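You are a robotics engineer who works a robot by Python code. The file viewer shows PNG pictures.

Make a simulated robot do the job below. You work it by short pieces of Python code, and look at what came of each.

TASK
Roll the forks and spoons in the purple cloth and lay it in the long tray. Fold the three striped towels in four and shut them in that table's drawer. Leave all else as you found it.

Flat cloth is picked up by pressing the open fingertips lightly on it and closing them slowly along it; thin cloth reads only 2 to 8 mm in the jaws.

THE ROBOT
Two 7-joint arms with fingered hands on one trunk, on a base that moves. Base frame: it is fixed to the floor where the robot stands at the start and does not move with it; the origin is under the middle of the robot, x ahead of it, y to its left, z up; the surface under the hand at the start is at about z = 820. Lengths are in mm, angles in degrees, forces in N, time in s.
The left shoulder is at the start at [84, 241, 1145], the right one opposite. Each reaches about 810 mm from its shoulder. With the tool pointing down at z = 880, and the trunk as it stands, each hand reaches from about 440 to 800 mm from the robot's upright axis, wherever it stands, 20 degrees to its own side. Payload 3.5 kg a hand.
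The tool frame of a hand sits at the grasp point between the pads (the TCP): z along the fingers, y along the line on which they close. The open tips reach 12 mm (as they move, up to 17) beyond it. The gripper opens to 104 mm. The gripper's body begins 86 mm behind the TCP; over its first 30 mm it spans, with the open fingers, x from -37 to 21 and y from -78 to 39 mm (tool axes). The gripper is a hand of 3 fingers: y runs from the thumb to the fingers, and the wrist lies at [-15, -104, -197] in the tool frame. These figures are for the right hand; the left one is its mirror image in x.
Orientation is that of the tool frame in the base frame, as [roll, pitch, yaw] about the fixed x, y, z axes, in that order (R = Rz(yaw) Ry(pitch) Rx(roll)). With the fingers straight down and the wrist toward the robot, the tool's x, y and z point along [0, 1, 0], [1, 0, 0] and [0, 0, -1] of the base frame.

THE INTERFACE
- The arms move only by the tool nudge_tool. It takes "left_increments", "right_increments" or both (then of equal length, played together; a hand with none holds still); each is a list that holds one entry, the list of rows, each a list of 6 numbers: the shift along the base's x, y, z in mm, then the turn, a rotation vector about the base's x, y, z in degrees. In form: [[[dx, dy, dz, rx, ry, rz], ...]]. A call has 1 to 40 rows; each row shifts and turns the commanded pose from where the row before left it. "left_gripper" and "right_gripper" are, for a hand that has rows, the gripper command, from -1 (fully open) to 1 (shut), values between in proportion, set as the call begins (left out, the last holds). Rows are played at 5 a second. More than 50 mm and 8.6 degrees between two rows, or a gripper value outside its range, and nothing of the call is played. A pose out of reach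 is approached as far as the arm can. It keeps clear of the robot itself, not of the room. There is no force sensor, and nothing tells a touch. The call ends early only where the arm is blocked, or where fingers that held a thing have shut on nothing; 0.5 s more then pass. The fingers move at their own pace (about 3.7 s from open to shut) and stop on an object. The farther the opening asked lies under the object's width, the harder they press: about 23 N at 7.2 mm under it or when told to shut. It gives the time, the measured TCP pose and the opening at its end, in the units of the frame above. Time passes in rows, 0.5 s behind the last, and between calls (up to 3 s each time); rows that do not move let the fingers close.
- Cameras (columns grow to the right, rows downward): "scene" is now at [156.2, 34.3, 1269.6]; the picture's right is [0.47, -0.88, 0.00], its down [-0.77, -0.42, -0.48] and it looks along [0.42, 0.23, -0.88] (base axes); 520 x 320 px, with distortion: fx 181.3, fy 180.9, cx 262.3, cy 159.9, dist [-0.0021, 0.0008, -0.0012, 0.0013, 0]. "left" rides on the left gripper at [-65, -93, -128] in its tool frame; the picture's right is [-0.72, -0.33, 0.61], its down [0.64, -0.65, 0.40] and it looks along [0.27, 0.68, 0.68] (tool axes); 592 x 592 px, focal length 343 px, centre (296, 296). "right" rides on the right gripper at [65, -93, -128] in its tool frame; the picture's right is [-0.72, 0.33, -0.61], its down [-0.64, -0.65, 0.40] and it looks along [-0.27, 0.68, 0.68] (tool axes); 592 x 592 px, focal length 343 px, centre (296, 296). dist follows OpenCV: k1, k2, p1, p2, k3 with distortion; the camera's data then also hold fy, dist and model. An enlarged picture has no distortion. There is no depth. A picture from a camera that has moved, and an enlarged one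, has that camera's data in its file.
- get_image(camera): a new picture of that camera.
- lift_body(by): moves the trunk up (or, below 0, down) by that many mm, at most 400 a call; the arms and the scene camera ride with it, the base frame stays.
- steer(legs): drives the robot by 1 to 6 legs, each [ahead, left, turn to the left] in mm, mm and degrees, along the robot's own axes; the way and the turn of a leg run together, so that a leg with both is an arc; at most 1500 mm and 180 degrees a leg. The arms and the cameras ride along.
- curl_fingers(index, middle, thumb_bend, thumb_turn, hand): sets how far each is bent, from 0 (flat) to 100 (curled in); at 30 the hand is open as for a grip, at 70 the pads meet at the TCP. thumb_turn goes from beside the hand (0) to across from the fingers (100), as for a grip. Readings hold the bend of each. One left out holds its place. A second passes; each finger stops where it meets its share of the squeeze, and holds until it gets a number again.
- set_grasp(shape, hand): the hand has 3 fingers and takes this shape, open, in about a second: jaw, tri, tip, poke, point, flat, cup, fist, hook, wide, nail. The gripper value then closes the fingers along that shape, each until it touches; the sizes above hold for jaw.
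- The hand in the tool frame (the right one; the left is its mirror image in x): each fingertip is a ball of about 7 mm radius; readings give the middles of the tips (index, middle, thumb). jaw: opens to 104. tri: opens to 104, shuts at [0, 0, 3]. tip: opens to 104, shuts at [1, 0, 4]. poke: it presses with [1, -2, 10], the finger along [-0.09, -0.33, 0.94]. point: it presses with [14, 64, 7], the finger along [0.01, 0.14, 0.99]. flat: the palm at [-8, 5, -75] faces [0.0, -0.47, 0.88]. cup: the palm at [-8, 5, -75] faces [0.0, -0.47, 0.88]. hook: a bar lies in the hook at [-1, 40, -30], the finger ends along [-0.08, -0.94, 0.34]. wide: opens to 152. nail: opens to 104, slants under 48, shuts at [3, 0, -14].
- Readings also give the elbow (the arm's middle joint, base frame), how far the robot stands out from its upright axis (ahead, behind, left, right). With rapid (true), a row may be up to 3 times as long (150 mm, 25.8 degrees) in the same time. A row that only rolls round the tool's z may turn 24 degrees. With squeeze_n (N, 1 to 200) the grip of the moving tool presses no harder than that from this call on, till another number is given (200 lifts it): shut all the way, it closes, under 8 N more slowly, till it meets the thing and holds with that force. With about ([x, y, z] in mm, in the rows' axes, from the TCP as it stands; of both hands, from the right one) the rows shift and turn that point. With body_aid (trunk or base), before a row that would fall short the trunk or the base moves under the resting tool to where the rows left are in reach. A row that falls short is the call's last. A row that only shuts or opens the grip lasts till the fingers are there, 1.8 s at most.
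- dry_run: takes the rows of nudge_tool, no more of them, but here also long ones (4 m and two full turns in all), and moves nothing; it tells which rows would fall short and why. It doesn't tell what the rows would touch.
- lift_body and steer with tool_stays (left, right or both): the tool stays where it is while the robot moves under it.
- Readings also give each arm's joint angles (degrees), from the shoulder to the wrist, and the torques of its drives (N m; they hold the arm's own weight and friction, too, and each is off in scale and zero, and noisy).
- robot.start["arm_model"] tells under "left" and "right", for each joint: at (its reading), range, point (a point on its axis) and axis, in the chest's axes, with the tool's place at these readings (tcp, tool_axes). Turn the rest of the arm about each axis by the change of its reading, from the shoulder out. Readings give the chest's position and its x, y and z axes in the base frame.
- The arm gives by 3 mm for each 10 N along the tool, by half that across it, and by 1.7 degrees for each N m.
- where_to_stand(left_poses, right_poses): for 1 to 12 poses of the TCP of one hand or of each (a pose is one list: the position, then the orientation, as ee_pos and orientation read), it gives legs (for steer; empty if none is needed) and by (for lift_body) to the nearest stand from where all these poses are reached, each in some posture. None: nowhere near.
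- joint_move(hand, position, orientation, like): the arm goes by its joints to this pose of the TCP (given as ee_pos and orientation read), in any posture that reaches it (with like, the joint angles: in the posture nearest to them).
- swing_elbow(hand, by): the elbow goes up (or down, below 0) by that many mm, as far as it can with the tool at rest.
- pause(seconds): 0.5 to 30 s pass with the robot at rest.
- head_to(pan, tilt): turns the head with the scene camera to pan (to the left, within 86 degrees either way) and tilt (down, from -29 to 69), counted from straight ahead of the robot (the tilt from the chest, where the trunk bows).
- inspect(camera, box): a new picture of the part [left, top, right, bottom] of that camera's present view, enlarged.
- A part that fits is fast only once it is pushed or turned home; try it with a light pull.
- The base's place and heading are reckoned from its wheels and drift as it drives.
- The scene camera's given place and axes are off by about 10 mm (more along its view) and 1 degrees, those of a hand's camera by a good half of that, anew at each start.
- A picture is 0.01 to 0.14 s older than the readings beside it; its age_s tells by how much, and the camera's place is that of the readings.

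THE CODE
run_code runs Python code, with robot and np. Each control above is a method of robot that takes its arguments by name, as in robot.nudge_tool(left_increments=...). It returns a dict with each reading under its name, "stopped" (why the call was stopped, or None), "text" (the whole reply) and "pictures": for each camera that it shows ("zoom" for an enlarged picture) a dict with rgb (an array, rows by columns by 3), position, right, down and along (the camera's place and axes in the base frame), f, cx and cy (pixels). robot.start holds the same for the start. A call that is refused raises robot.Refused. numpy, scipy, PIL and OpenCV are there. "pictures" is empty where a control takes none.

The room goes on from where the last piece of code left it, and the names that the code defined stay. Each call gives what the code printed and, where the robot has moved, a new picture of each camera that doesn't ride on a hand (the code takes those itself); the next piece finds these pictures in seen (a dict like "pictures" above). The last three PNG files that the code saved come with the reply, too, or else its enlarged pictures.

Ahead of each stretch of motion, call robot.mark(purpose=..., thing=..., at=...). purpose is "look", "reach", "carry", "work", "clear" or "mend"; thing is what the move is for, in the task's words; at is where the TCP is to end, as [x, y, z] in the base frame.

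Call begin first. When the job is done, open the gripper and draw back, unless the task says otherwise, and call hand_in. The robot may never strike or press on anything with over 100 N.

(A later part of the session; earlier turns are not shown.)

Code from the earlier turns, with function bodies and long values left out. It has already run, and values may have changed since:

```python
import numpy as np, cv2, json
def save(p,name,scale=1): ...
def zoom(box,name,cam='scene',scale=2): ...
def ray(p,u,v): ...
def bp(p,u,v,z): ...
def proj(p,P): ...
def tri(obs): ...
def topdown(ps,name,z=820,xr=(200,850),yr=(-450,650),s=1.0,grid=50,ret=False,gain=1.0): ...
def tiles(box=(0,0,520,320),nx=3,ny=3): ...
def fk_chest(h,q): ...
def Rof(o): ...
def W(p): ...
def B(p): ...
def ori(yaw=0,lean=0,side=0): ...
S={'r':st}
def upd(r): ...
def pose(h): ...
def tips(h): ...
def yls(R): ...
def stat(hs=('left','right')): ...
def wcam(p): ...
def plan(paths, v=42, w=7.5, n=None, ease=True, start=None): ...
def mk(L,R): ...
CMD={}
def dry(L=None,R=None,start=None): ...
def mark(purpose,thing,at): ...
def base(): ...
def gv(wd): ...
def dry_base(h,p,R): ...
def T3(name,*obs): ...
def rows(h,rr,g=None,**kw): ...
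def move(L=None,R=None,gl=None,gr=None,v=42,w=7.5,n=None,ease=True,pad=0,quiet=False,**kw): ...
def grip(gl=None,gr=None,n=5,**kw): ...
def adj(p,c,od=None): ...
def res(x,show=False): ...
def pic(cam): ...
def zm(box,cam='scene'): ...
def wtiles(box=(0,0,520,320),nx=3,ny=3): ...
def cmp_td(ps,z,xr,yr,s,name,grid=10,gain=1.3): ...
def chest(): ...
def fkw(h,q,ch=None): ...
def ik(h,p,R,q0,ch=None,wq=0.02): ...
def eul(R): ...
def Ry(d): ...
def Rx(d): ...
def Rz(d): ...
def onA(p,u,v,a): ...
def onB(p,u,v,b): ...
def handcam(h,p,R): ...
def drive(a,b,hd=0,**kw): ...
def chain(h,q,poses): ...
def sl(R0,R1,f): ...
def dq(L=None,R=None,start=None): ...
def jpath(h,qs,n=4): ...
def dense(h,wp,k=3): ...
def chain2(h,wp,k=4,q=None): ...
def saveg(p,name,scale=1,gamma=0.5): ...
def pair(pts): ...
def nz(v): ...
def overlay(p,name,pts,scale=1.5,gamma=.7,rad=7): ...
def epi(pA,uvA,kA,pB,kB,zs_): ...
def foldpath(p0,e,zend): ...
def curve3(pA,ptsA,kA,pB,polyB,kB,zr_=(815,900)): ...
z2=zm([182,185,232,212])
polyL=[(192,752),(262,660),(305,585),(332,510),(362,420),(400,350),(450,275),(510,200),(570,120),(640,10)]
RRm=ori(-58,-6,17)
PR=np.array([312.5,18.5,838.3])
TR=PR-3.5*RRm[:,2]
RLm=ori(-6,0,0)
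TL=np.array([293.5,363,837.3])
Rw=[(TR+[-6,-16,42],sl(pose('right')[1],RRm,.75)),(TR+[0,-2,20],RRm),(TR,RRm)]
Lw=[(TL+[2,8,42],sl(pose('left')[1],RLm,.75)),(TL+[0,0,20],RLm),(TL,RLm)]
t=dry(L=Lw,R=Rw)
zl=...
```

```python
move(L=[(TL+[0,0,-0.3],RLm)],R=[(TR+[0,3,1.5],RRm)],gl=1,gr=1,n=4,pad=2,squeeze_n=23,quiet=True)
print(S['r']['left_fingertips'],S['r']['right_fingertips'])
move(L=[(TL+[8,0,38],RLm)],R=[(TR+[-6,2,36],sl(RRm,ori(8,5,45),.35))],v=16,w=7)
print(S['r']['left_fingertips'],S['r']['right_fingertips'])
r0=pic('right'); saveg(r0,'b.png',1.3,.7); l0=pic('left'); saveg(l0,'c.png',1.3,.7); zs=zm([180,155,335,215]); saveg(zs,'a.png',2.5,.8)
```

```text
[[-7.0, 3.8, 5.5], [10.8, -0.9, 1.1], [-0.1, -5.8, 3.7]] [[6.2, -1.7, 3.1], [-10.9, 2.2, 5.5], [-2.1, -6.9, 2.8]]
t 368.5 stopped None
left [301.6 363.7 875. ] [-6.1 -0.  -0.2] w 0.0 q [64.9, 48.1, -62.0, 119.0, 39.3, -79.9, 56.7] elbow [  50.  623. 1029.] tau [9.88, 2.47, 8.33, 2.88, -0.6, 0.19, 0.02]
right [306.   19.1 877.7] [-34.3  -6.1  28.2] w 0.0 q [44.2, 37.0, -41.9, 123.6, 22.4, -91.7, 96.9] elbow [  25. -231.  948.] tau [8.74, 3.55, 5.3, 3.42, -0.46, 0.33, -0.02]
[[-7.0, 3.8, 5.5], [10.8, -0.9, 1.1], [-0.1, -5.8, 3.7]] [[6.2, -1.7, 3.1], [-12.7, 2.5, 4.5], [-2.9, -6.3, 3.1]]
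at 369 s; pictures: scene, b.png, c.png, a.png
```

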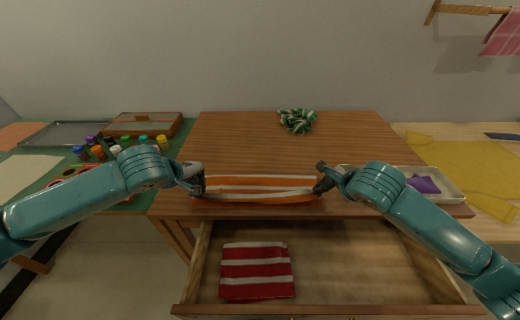

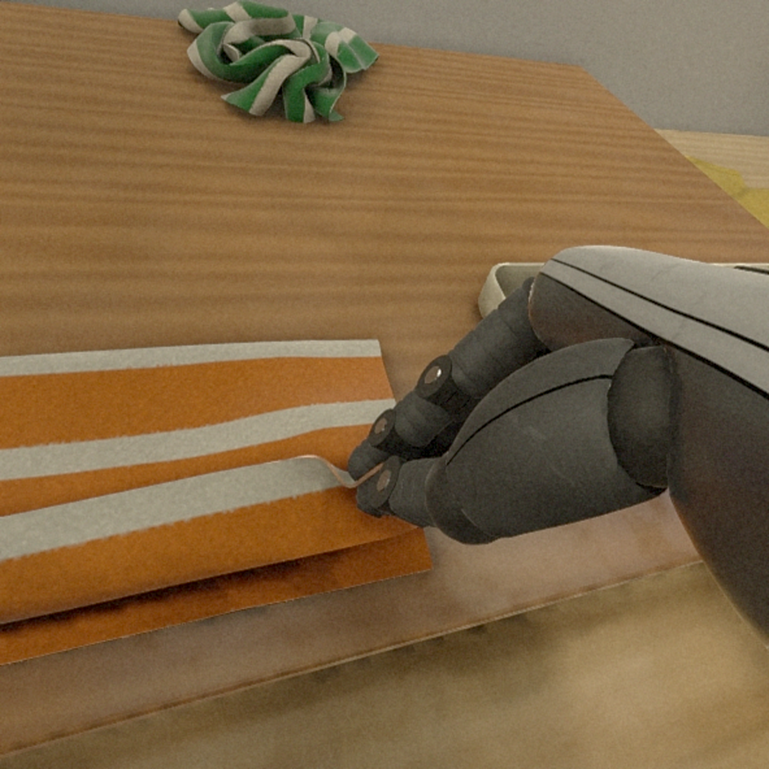

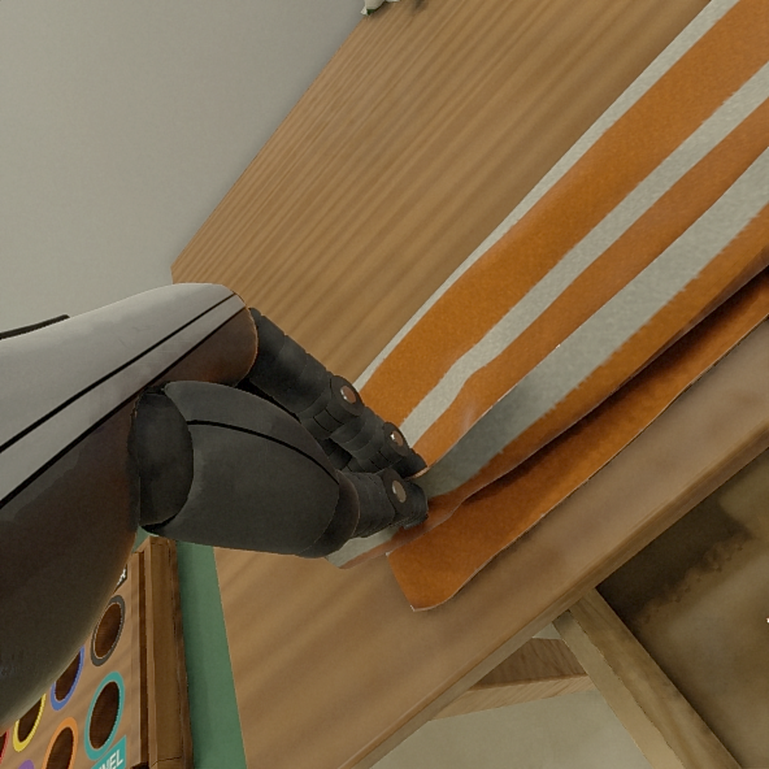

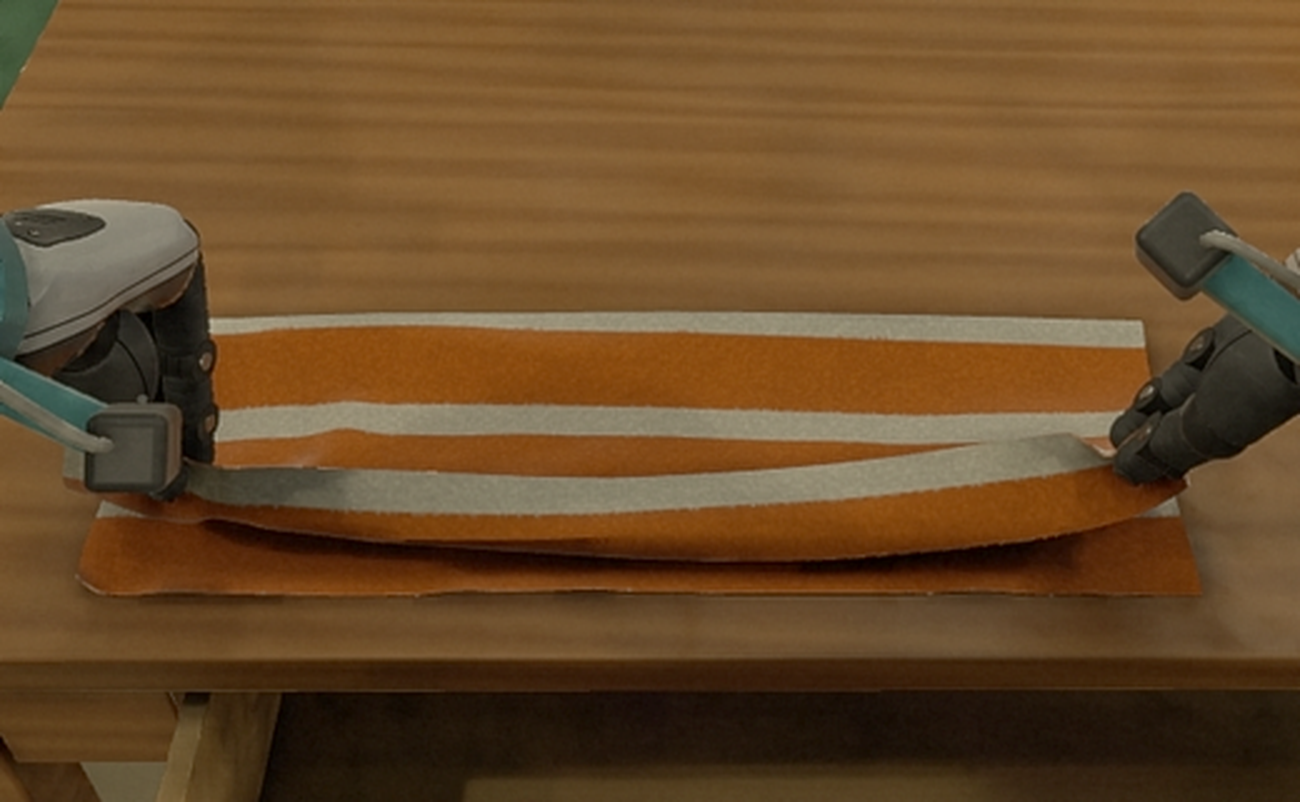

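```python
bL,bR=362,17
upw=[(345,925),(400,958),(445,964)]
L1=[((a,bL,z),ori(-6,l,-4)) for (a,z),l in zip(upw,(6,14,20))]
R1=[((a,bR,z),R) for (a,z),R in zip(upw,(ori(-14,2,36),ori(0,12,40),ori(5,20,40)))]
dn=[(424,938),(384,902),(338,867),(295,847)]
L2=[((a,bL,z),ori(-6,l,-4)) for (a,z),l in zip(dn,(27,34,39,42))]
R2=[((a,bR,z),ori(5,l,38)) for (a,z),l in zip(dn,(27,34,39,41))]
chain2('left',L1+L2,2); chain2('right',R1+R2,2)
t=dry(L=L1+L2,R=R1+R2)
if 'every row' in t:
    mark('mend','orange striped towel, first fold laid anew',L2[-1][0])
    move(L=L1,R=R1,v=24,quiet=True)
    move(L=L2,R=R2,v=20)
    print(S['r']['left_fingertips'],S['r']['right_fingertips'])
    r0=pic('right'); saveg(r0,'b.png',1.2,.7); l0=pic('left'); saveg(l0,'c.png',1.2,.7); zs=zm([180,155,335,215]); saveg(zs,'a.png',2.5,.8)
```

```text
[345. 362. 925.] [-6.  6. -4.] q [ 69.  47. -58. 114.  42. -76.  54.] err 0.0 el [  61.  621. 1043.] wr [ 224.  404. 1109.]
[400. 362. 958.] [-6. 14. -4.] q [ 72.  44. -57. 107.  38. -70.  50.] err 0.0 el [  76.  608. 1049.] wr [ 255.  406. 1123.]
[445. 362. 964.] [-6. 20. -4.] q [ 72.  41. -57.  99.  34. -62.  48.] err 0.0 el [  86.  594. 1045.] wr [ 284.  408. 1112.]
[424. 362. 938.] [-6. 27. -4.] q [ 63.  45. -56. 107.  20. -56.  57.] err 0.0 el [  57.  610. 1017.] wr [ 246.  410. 1065.]
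[384. 362. 902.] [-6. 34. -4.] q [ 49.  48. -54. 116.  -0. -52.  67.] err 0.0 el [ 12. 624. 985.] wr [ 192.  411. 1006.]
[338. 362. 867.] [-6. 39. -4.] q [ 34.  50. -52. 121. -20. -49.  77.] err 0.0 el [-35. 632. 960.] wr [138. 412. 953.]
[295. 362. 847.] [-6. 42. -4.] q [ 24.  52. -52. 125. -36. -49.  85.] err 0.0 el [-73. 638. 951.] wr [ 91. 412. 923.]
[345.  17. 925.] [-14.   2.  36.] q [ 46.  44. -36. 118.  38. -67.  76.] err 0.0 el [  20. -264.  975.] wr [ 208.  -81. 1072.]
[400.  17. 958.] [-0. 12. 40.] q [ 53.  43. -36. 101.  58. -49.  47.] err 0.0 el [  40. -259.  990.] wr [ 269. -121. 1075.]
[445.  17. 964.] [ 5. 20. 40.] q [ 57.  38. -36.  88.  70. -41.  25.] err 0.0 el [  62. -239.  991.] wr [ 311. -134. 1061.]
[424.  17. 938.] [ 5. 27. 38.] q [ 47.  41. -35.  95.  62. -32.  25.] err 0.0 el [  30. -249.  968.] wr [ 277. -130. 1021.]
[384.  17. 902.] [ 5. 34. 38.] q [ 34.  43. -32. 102.  57. -19.  23.] err 0.0 el [ -19. -261.  944.] wr [ 228. -130.  965.]
[338.  17. 867.] [ 5. 39. 38.] q [ 21.  45. -30. 107.  53.  -8.  20.] err 0.0 el [ -66. -268.  930.] wr [ 177. -131.  915.]
[295.  17. 847.] [ 5. 41. 38.] q [ 10.  45. -27. 111.  50.  -2.  18.] err 0.0 el [-107. -272.  924.] wr [ 133. -131.  889.]
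every row is in reach
left fingertips at the last pose, as now bent (base frame): [[215.0, 411.0, 846.0], [208.0, 428.0, 844.0], [207.0, 417.0, 841.0]]
right fingertips at the last pose, as now bent (base frame): [[280.0, 88.0, 848.0], [291.0, 82.0, 842.0], [280.0, 82.0, 840.0]]
t 374.6 stopped None
left [294.7 362.2 846.7] [-5.9 41.7 -4.2] w 0.0 q [24.3, 52.2, -52.3, 125.5, -35.1, -49.5, 85.5] elbow [-71. 640. 953.] tau [6.4, 5.29, 6.33, 5.6, -0.71, -0.07, 0.0]
right [295.2  16.7 846.8] [ 5.1 40.6 37.7] w 0.0 q [10.4, 45.3, -27.0, 111.5, 45.5, -2.7, 21.7] elbow [-107. -271.  924.] tau [5.79, 6.67, 4.77, 4.7, 0.06, 0.79, 0.06]
[[-7.0, 3.8, 5.5], [9.5, 0.0, 3.4], [-0.1, -5.8, 3.7]] [[7.4, -1.1, 3.0], [-7.0, 1.8, 4.6], [-1.1, -8.2, 2.8]]
at 375 s; pictures: scene, b.png, c.png, a.png
```

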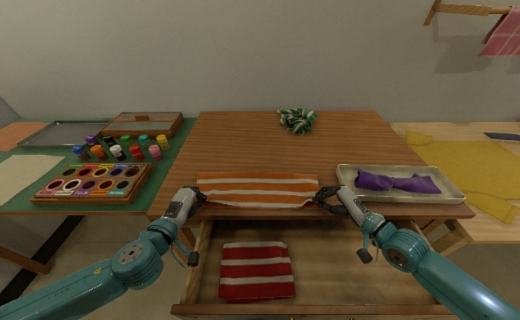

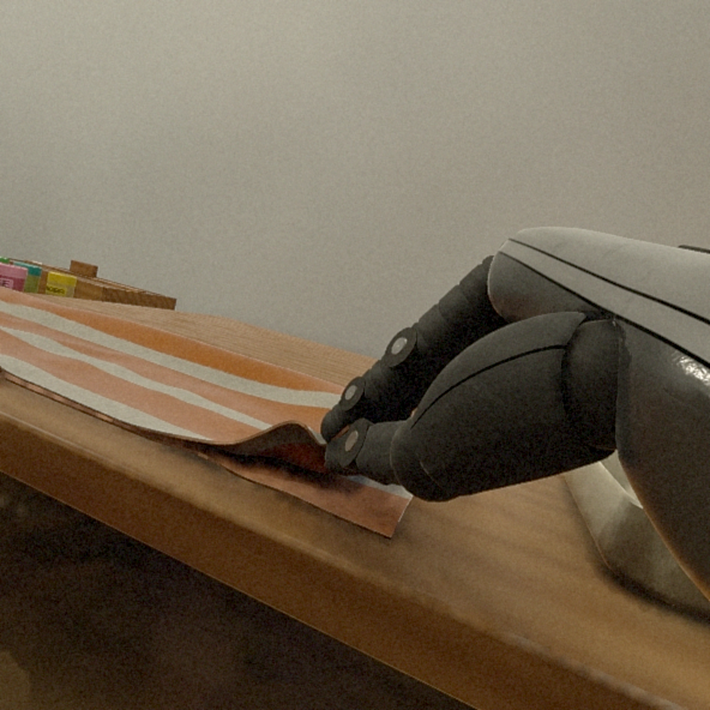

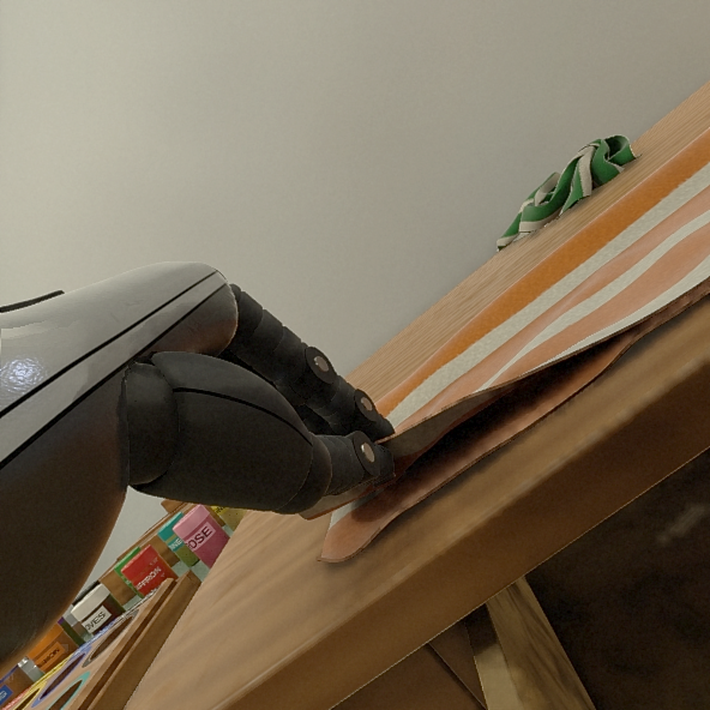

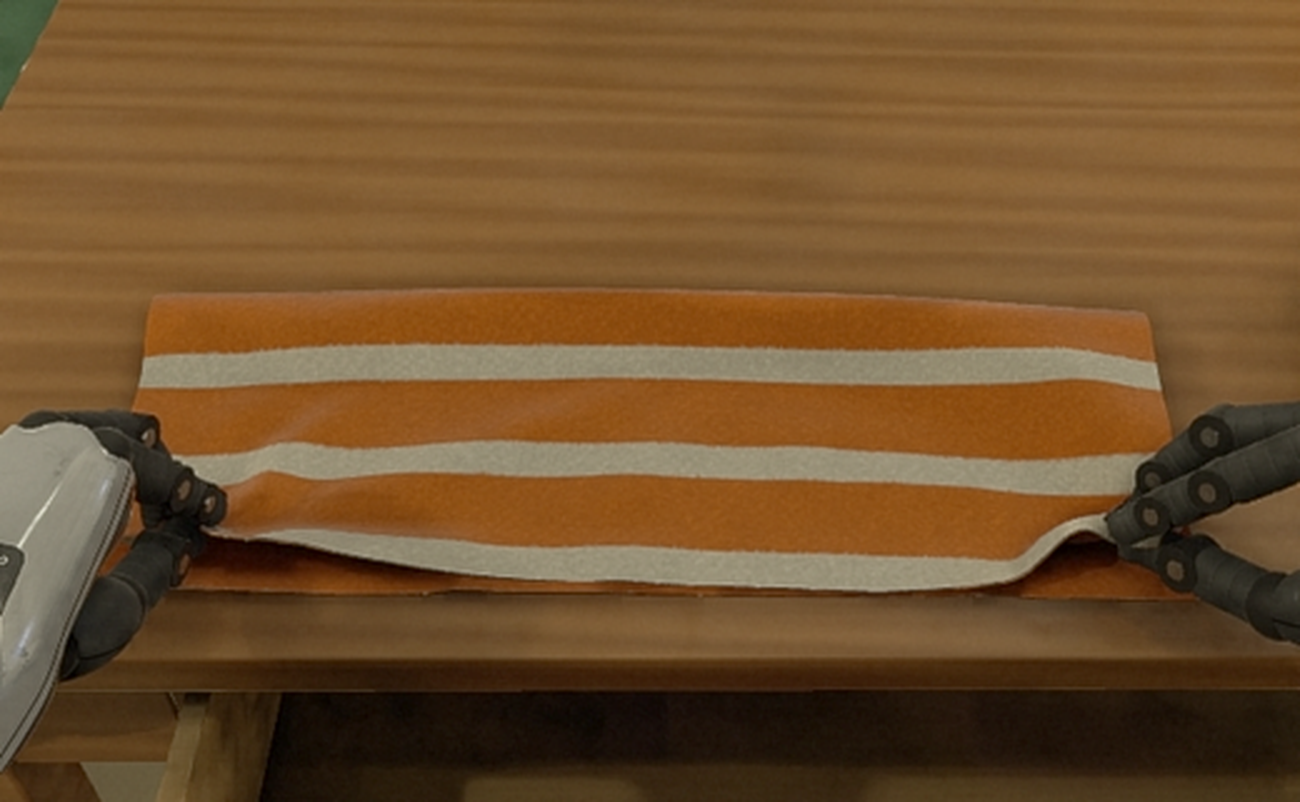

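```python
pl,Rl=CMD['left']; pr,Rr=CMD['right']
pl=pl+[-5,1,-1]; pr=pr+[-5,-4,0]
L3=[(pl-14*Rl[:,2]+[0,0,2],Rl),(pl+[-28,6,36],ori(-8,34,-4))]
R3=[(pr-14*Rr[:,2]+[0,0,2],Rr),(pr+[-24,-20,38],ori(4,32,34))]
L4=[((300,340,920),ori(-35,14,-2)),((365,260,915),ori(-72,3,0)),((398,212,885),ori(-90,0.6))]
R4=[((280,30,920),ori(25,8,18)),((295,120,912),ori(62,-2,5)),((303,192,885),ori(90,0.6))]
chain2('left',L3+L4,2); chain2('right',R3+R4,3)
t=dry(L=L3+L4,R=R3+R4)
if 'every row' in t:
    mark('clear','orange striped towel',L3[-1][0])
    move(L=[(pl,Rl)],R=[(pr,Rr)],n=2,quiet=True)
    move(L=[(pl+[0,0,2],Rl)],R=[(pr+[0,0,2],Rr)],gl=gv(18),gr=gv(18),n=4,quiet=True)
    move(L=L3,R=R3,v=20)
    zs=zm([180,155,335,215]); saveg(zs,'a.png',2.5,.8)
```

```text
[281. 365. 858.] [-6. 42. -4.] q [ 23.  55. -52. 130. -35. -52.  86.] err 0.0 el [-78. 647. 960.] wr [ 76. 415. 934.]
[262. 369. 882.] [-8. 34. -4.] q [ 29.  61. -52. 138. -16. -57.  78.] err 0.0 el [-67. 668. 994.] wr [ 72. 425. 986.]
[300. 340. 920.] [-35.  14.  -2.] q [ 63.  58. -57. 122.  54. -52.  27.] err 0.0 el [  15.  658. 1048.] wr [ 191.  443. 1085.]
[365. 260. 915.] [-72.   3.   0.] q [ 78.  29. -60.  79.  86. -69. -31.] err 0.0 el [ 124.  538. 1052.] wr [ 344.  374. 1106.]
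[398. 212. 885.] [-90.   1.   0.] q [ 84.   8. -60.  43.  92. -77. -64.] err 0.0 el [ 157.  432. 1072.] wr [ 413.  319. 1081.]
[284.   4. 857.] [ 5. 41. 38.] q [  7.  49. -25. 114.  46.  -1.  23.] err 0.0 el [-118. -285.  936.] wr [ 121. -144.  899.]
[266.  -7. 885.] [ 4. 32. 34.] q [  1.  44. -10. 127.  40. -26.  31.] err 0.0 el [-140. -273.  923.] wr [ 104. -141.  961.]
[280.  30. 920.] [25.  8. 18.] q [ 42.  43. -28. 121.  58. -71.  28.] err 0.0 el [   9. -263.  964.] wr [ 195.  -93. 1087.]
[295. 120. 912.] [62. -2.  5.] q [ 64.  24. -46.  99.  67. -84.  -5.] err 0.0 el [ 107. -170.  994.] wr [ 278.   19. 1111.]
[303. 192. 885.] [90.  1.  0.] q [ 68.  12. -51.  80.  74. -81. -38.] err 0.0 el [ 129. -104.  999.] wr [ 318.   86. 1081.]
every row is in reach
left fingertips at the last pose, as now bent (base frame): [[336.0, 289.0, 880.0], [352.0, 297.0, 882.0], [341.0, 300.0, 881.0]]
right fingertips at the last pose, as now bent (base frame): [[246.0, 252.0, 882.0], [259.0, 258.0, 880.0], [255.0, 247.0, 882.0]]
t 379.2 stopped None
left [263.  368.9 881.5] [-7.7 34.1 -4. ] w 18.8 q [28.5, 60.3, -51.2, 137.8, -15.7, -56.7, 76.9] elbow [-68. 666. 990.] tau [6.2, 6.25, 6.38, 4.81, -0.77, 0.04, 0.01]
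right [265.9  -7.1 884.7] [ 4.  32.2 34.3] w 19.4 q [0.8, 43.4, -9.1, 126.9, 41.7, -26.2, 28.8] elbow [-141. -270.  921.] tau [3.67, 6.5, 4.38, 4.78, 0.03, 0.79, 0.06]
at 379 s; pictures: scene, a.png
```

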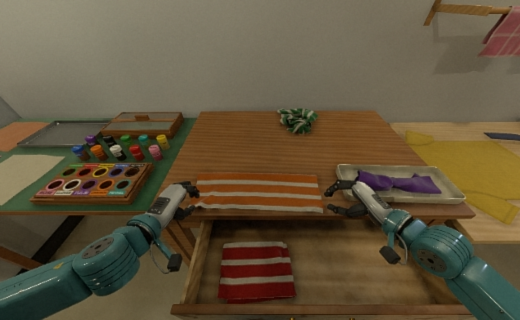

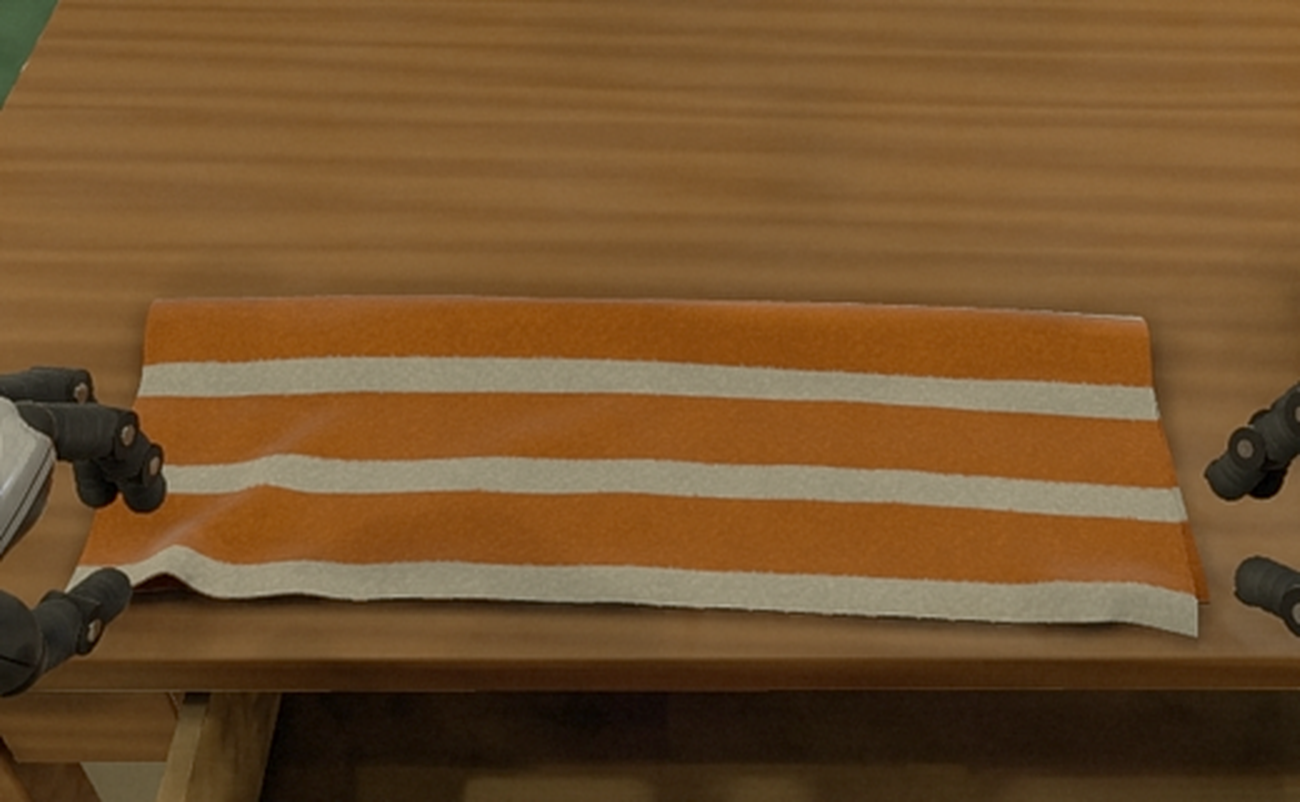

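```python
c={}
for nm,(u,v) in dict(fl=(152,300),fr=(1145,318),nr=(1197,637),nr_low=(1210,603),nl=(62,595),nm=(630,603),fm=(650,298)).items(): c[nm]=bp(zs,u/2.5,v/2.5,826); print(nm,np.round(c[nm],1))
ax_=(c['fl']+c['nl'])/2-(c['fr']+c['nr_low'])/2; ang=np.degrees(np.arctan2(ax_[1],ax_[0])); print(ang)
bn=(c['nl'][1]+(c['nr'][1]+c['nr_low'][1])/2)/2; bf=(c['fl'][1]+c['fr'][1])/2; print(bn,bf)
N=np.array([304,bn+(bf-bn)*.15,830.3]); F=np.array([398,bn+(bf-bn)*.82,830.3]); RLp=ori(ang-180,0.6); RRp=ori(ang,0.6)
L4=[((300,340,920),ori(-35,14,-2)),((365,255,912),ori(-74,3,0)),(F+[0,5,36],RLp),(F+[0,0,12],RLp)]
R4=[((280,30,920),ori(25,8,18)),((295,125,910),ori(64,-2,5)),(N+[0,-6,36],RRp),(N+[0,0,12],RRp)]
t=dry(L=L4+[(F,RLp)],R=R4+[(N,RRp)])
if 'every row' in t:
    mark('reach','orange striped towel, middle for the second fold',N)
    move(L=L4,R=R4,gl=gv(40),gr=gv(40),v=36,w=8,quiet=True)
    move(L=[(F,RLp)],R=[(N,RRp)],n=2)
    print(np.round(tips('left'),1),np.round(tips('right'),1))
    l0=pic('left'); r0=pic('right'); saveg(l0,'b.png',1.2,.8); saveg(r0,'c.png',1.2,.8)
```

```text
fl [426.3 415.6 826. ]
fr [413.9 -12.3 826. ]
nr [260.9   3.  826. ]
nr_low [274.6  -5.  826. ]
nl [278.9 409.2 826. ]
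nm [275.1 203.2 826. ]
fm [426.5 199.3 826. ]
88.865208792907
204.10405196373364 201.66652067847917
every row is in reach
left fingertips at the last pose, as now bent (base frame): [[340.0, 268.0, 827.0], [357.0, 272.0, 827.0], [340.0, 302.0, 827.0]]
right fingertips at the last pose, as now bent (base frame): [[243.0, 280.0, 826.0], [259.0, 283.0, 826.0], [255.0, 249.0, 827.0]]
t 383.6 stopped None
left [398.7 202.2 833. ] [-91.2   0.5   0.1] w 40.9 q [82.4, 2.1, -66.0, 29.9, 97.1, -72.3, -73.6] elbow [ 155.  401. 1064.] tau [11.72, -0.83, 2.63, 2.9, 0.07, -0.03, 0.08]
right [304.  203.5 833.3] [88.7  0.7 -0.2] w 40.6 q [64.5, 10.5, -54.5, 75.7, 71.8, -74.0, -40.4] elbow [120. -97. 983.] tau [10.21, -0.49, 2.82, 2.5, -0.15, -0.19, -0.02]
[[391.8 175.1 829. ]
 [409.2 174.9 828.6]
 [399.1 230.2 830.2]] [[298.9 231.2 829.4]
 [314.6 230.3 829.7]
 [303.6 175.6 829.4]]
at 384 s; pictures: scene, b.png, c.png
```

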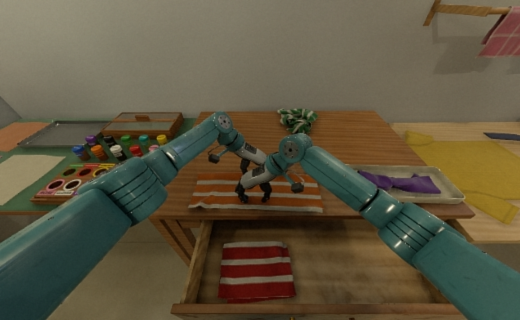

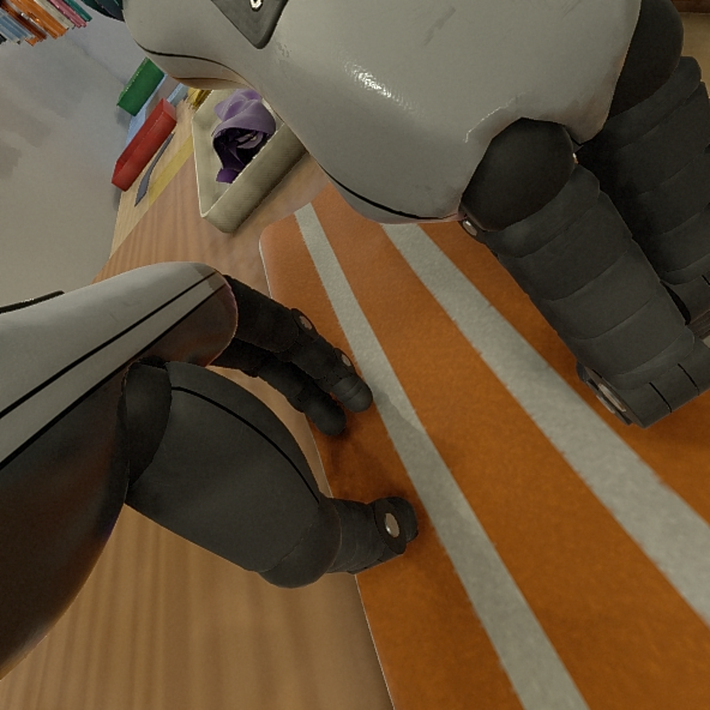

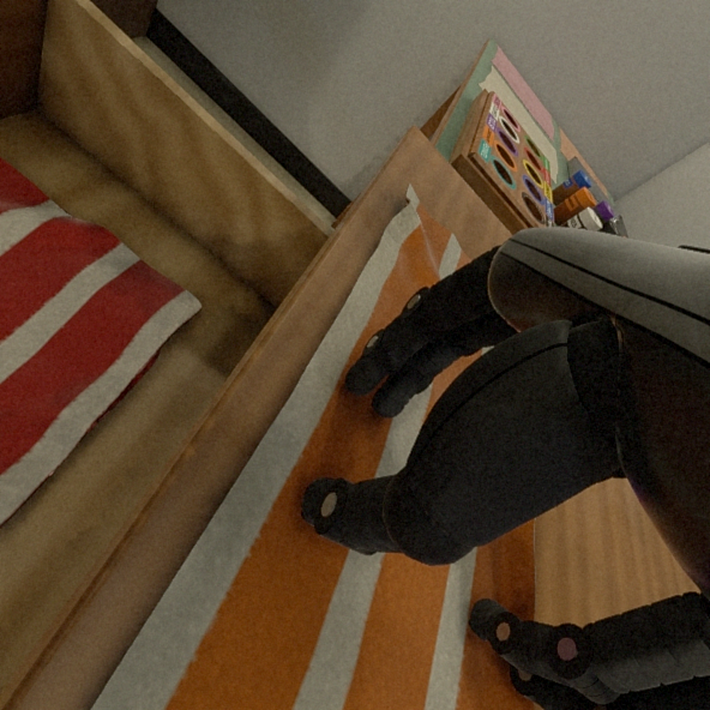

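```python
mark('work','orange striped towel, second fold',N+[0,0,55])
grip(gl=1,gr=1,n=1,squeeze_n=23)
print(S['r']['time'],S['r']['left_fingertips'],S['r']['right_fingertips'])
fl_,fr_=S['r']['left_fingertips'],S['r']['right_fingertips']
if max(fl_[0][1],fr_[0][1])<8 and max(fl_[2][1],fr_[2][1])<-6:
    move(L=[(F+[-3,0,55],RLp)],R=[(N+[-2,0,55],RRp)],v=18)
    print(S['r']['left_fingertips'],S['r']['right_fingertips'])
z1=zm([190,160,330,230]); saveg(z1,'a.png',2,.5); z2=zm([180,270,320,410],'right'); saveg(z2,'b.png',1.3,.5); saveg(pic('left'),'c.png',1.2,.7)
```

```text
386.4 [[-6.1, 3.5, 4.4], [11.3, 0.4, 4.1], [0.0, -10.9, 2.8]] [[6.0, 0.0, 3.0], [-12.5, 1.8, 2.2], [-1.8, -12.1, 4.0]]
t 387.9 stopped None
left [396.1 202.3 885.2] [-91.1   0.4  -0.1] w 0.0 q [86.4, 7.1, -68.2, 40.9, 99.4, -74.6, -64.6] elbow [ 161.  427. 1083.] tau [15.33, -0.29, 6.33, 3.53, 0.67, -0.02, 0.09]
right [302.5 203.3 885.2] [88.7  0.7 -0.1] w 0.0 q [68.7, 10.9, -52.5, 80.0, 73.5, -79.2, -35.1] elbow [ 131. -100. 1002.] tau [13.84, -1.36, 5.36, 3.3, 0.37, 0.3, 0.02]
[[-6.9, 3.3, 3.8], [11.3, 0.4, 4.1], [-0.7, -9.9, 2.8]] [[6.0, 0.0, 3.0], [-10.6, 1.9, 3.8], [-2.3, -10.6, 2.4]]
at 388 s; pictures: scene, a.png, b.png, c.png
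```

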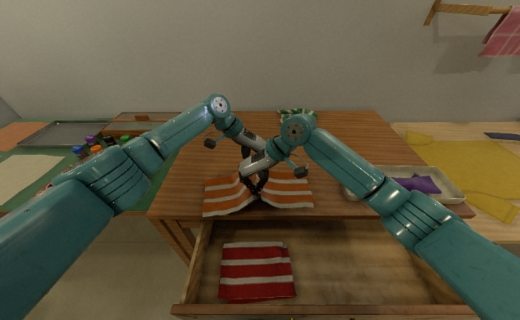

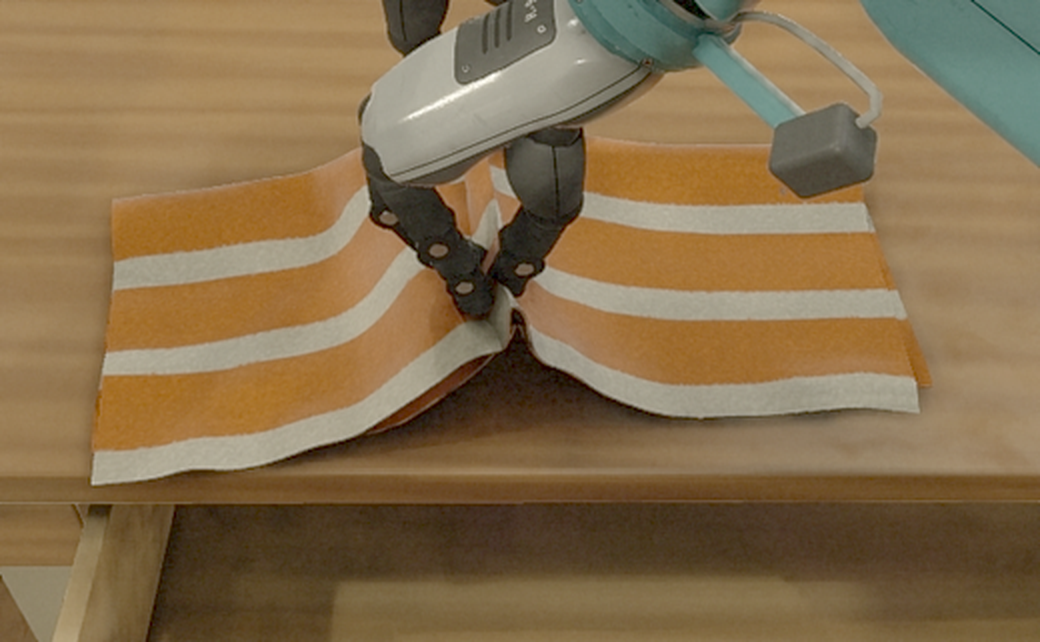

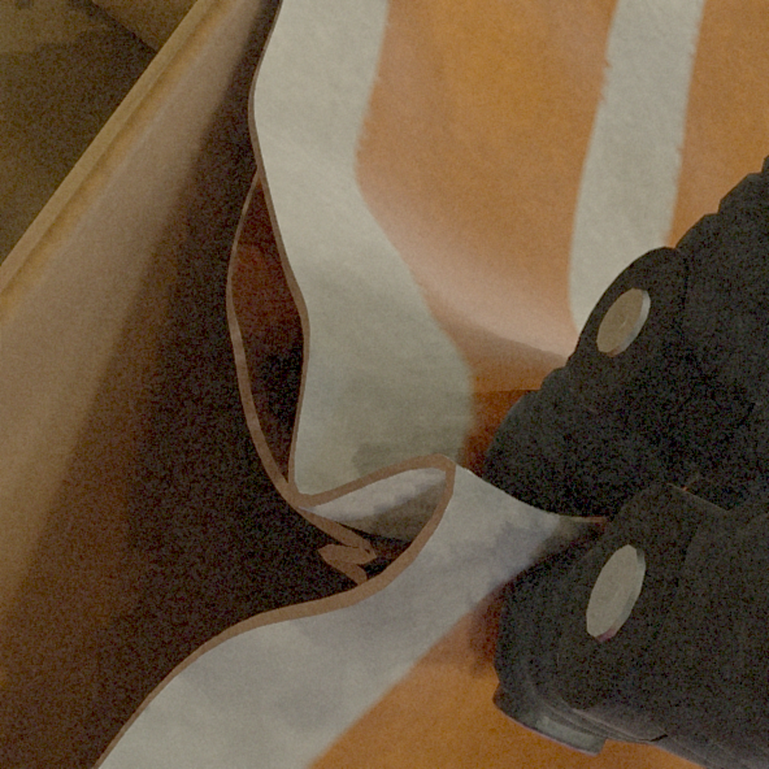

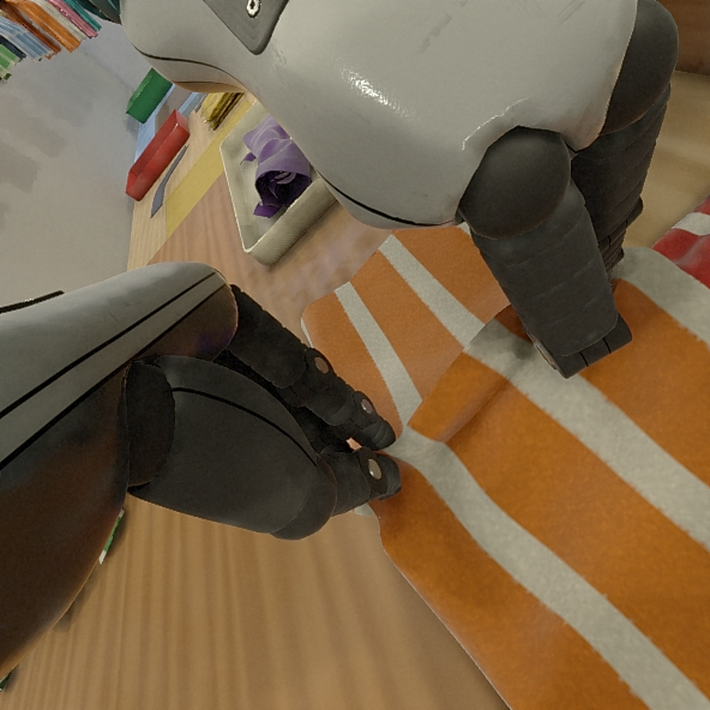

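```python
k={}
for nm,(u,v) in dict(fl=(112,200),nl=(93,485),nr=(918,412),nr_low=(932,386),r2=(866,205),s1=(113,262),s1b=(230,250),s2=(104,352),s2b=(250,335),t1=(866,205),t1b=(680,205),t2=(900,291),t2b=(690,291)).items(): k[nm]=bp(z1,u/2,v/2,826); print(nm,np.round(k[nm],1))
hd=lambda a,b: np.degrees(np.arctan2(*(k[a]-k[b])[[1,0]]))
print(hd('fl','nl'),hd('r2','nr'),hd('r2','nr_low'),hd('s1','s1b'),hd('s2','s2b'),hd('t1b','t1'),hd('t2b','t2'))
print('before',np.degrees(np.arctan2(*(c['fl']-c['nl'])[[1,0]])),np.degrees(np.arctan2(*(c['fr']-c['nr'])[[1,0]])),np.degrees(np.arctan2(*(c['fr']-c['nr_low'])[[1,0]])))
stat()
```

```text
fl [397.6 383.3 826. ]
nl [248.5 355.4 826. ]
nr [280.7  25.9 826. ]
nr_low [293.1  17.5 826. ]
r2 [393.1  27.  826. ]
s1 [360.1 373.9 826. ]
s1b [366.9 322.  826. ]
s2 [311.1 366.2 826. ]
s2b [319.7 305.3 826. ]
t1 [393.1  27.  826. ]
t1b [393.4 114.4 826. ]
t2 [342.5  21.  826. ]
t2b [342.8 113.8 826. ]
10.568390652759012 0.5567196720994693 5.417122138344592 97.48266486597623 98.05470531308424 89.78046478192059 89.81723839851172
before 2.4865262498809955 -5.7045450215493725 -2.9883152886491056
t 387.9 stopped None
left [396.1 202.3 885.2] [-91.1   0.4  -0.1] w 0.0 q [86.4, 7.1, -68.2, 40.9, 99.4, -74.6, -64.6] elbow [ 161.  427. 1083.] tau [15.33, -0.29, 6.33, 3.53, 0.67, -0.02, 0.09]
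right [302.5 203.3 885.2] [88.7  0.7 -0.1] w 0.0 q [68.7, 10.9, -52.5, 80.0, 73.5, -79.2, -35.1] elbow [ 131. -100. 1002.] tau [13.84, -1.36, 5.36, 3.3, 0.37, 0.3, 0.02]
at 388 s; pictures: none, as the robot has not moved
```

```python
mark('mend','orange striped towel, near pinch off centre',[302,189,846])
move(L=[(F+[-1,0,7],RLp)],R=[(N+[-1,0,14],RRp)],v=16,quiet=True)
move(R=[(N+[-1,-12,20],RRp)],gr=gv(58),n=5,pad=3)
z1=zm([180,160,340,230]); saveg(z1,'a.png',2.5,.6); saveg(pic('right'),'b.png',1.3,.6); saveg(pic('left'),'c.png',1.2,.7)
```

```text
t 390.9 stopped None
right [303.3 191.9 849.5] [88.7  0.7 -0.1] w 57.1 q [65.1, 12.4, -53.0, 78.9, 72.7, -76.5, -39.0] elbow [ 121. -108.  986.] tau [13.73, -1.29, 5.25, 3.69, 0.33, 0.25, 0.03]
at 391 s; pictures: scene, a.png, b.png, c.png
```

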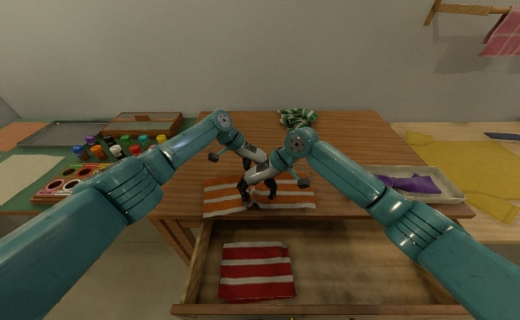

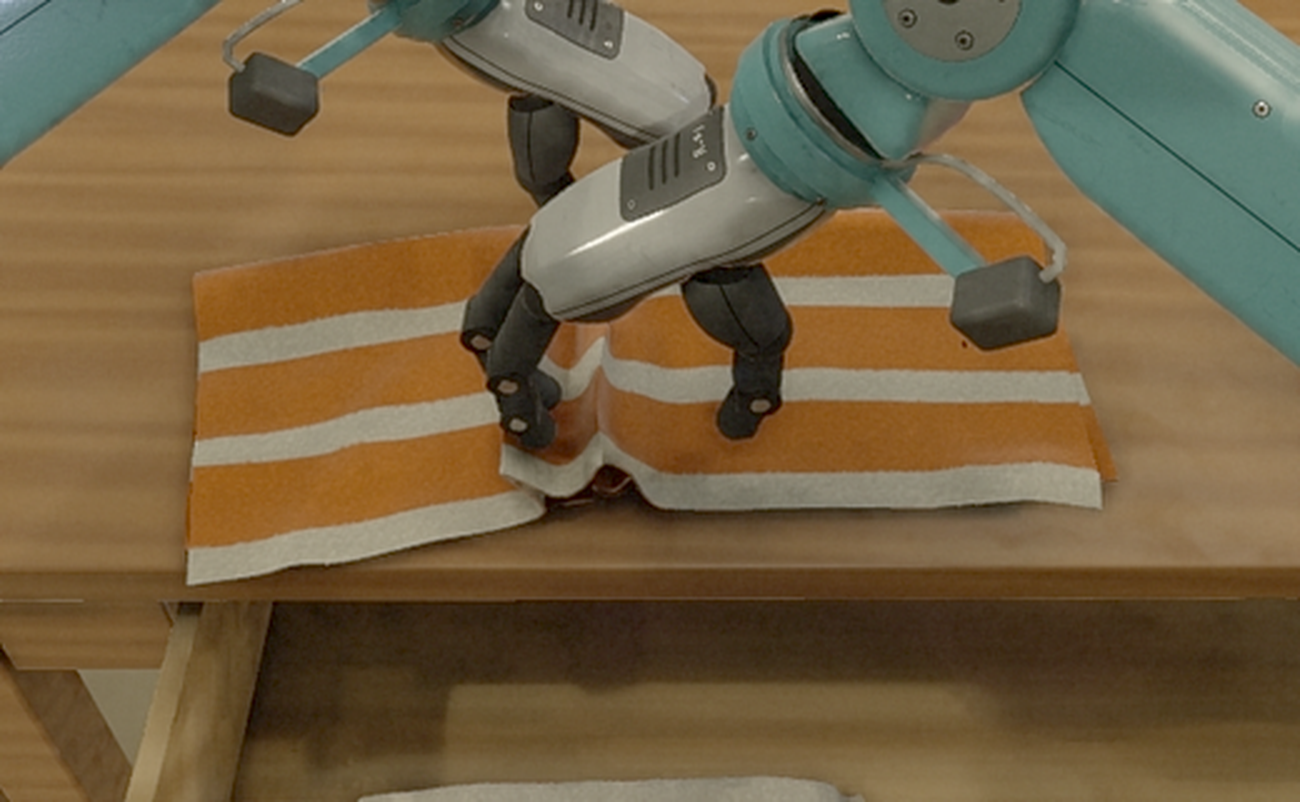

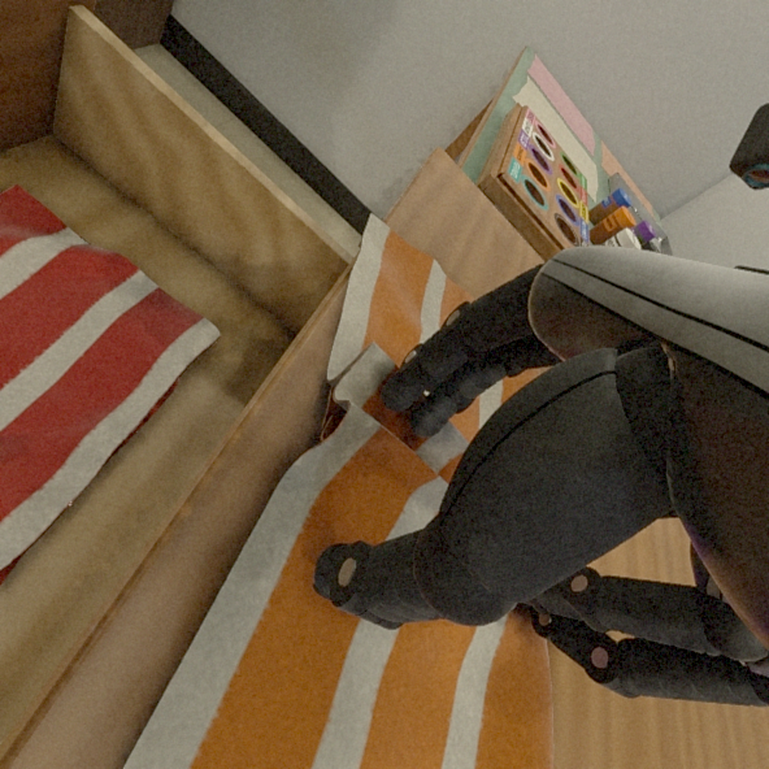

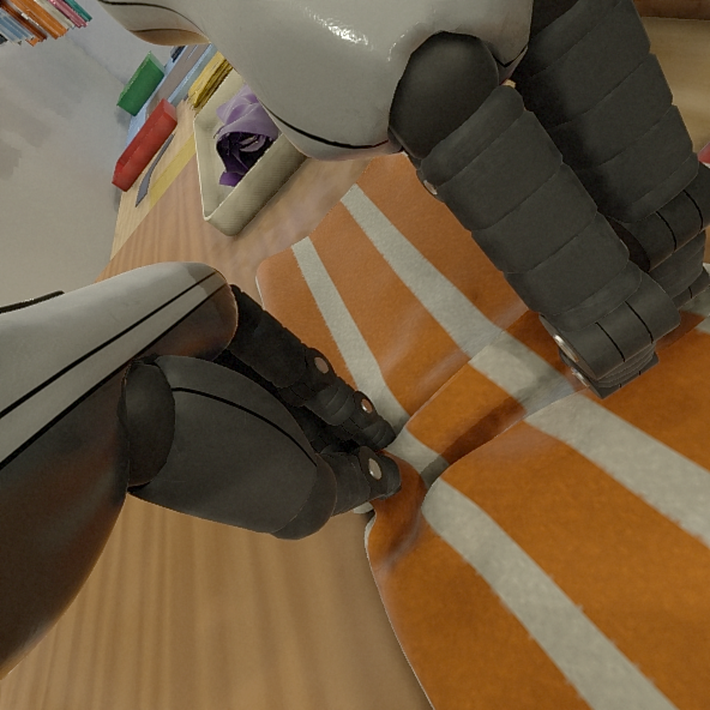

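```python
z2=zm([232,188,272,213]); saveg(z2,'a.png',2,.55); zr=zm([220,240,380,400],'right'); saveg(zr,'b.png',1.5,.55); print(np.round(tips('right'),1))
```

```text
[[298.5 227.4 845.9]
 [315.  227.7 845.7]
 [302.6 155.1 846.3]]
at 391 s; pictures: a.png, b.png
```

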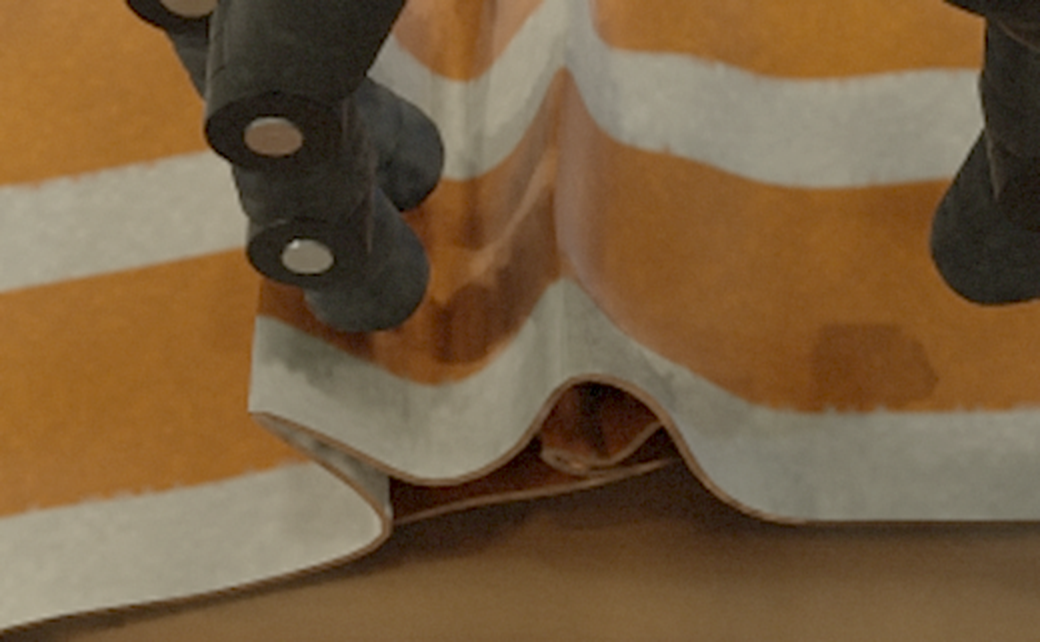

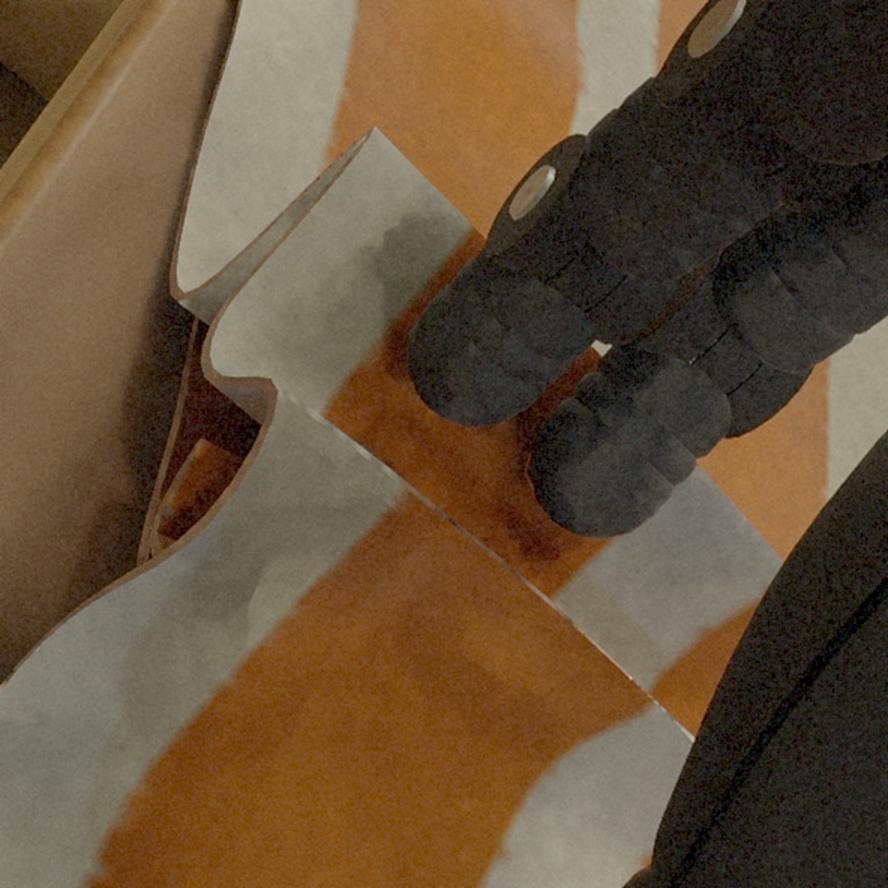

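```python
T3('ridge edge',(z2,590,377,2),(zr,273,383,1.5)); T3('ridge w/o',(z2,565,280,2),(zr,408,489,1.5)); T3('ridge o/w2',(z2,565,68,2),(zr,650,708,1.5))
T3('valley edge',(z2,440,483,2),(zr,207,362,1.5)); T3('S top edge',(z2,251,411,2),(zr,375,128,1.5)); T3('S bottom',(z2,388,535,2),(zr,176,293,1.5)); T3('lower pleat',(z2,543,452,2),(zr,203,440,1.5))
for nm,(u,v) in dict(fl=(193,273),nl=(187,585),nr=(1101,508),nr_low=(1117,480),fr=(1030,215)).items(): print(nm,np.round(bp(z1,u/2.5,v/2.5,826),1))
print(np.round(bp(z2,780/2,520/2,825)))
```

```text
ridge edge [279.4 203.1 851.7] [0.6, 0.6]
ridge w/o [296.5 206.9 847.1] [0.2, 0.2]
ridge o/w2 [331.7 208.4 842.5] [0.1, 0.1]
valley edge [281.2 221.6 826.7] [1.1, 1.1]
S top edge [278.8 242.5 846. ] [0.6, 0.6]
S bottom [275.3 227.5 825. ] [1.0, 1.0]
lower pleat [282.7 209.4 831.6] [0.6, 0.6]
fl [395.2 387.4 826. ]
nl [246.6 353.6 826. ]
nr [277.5  20.7 826. ]
nr_low [289.7  12.  826. ]
fr [428.4  19.9 826. ]
[278. 182. 825.]
at 391 s; pictures: none, as the robot has not moved
```

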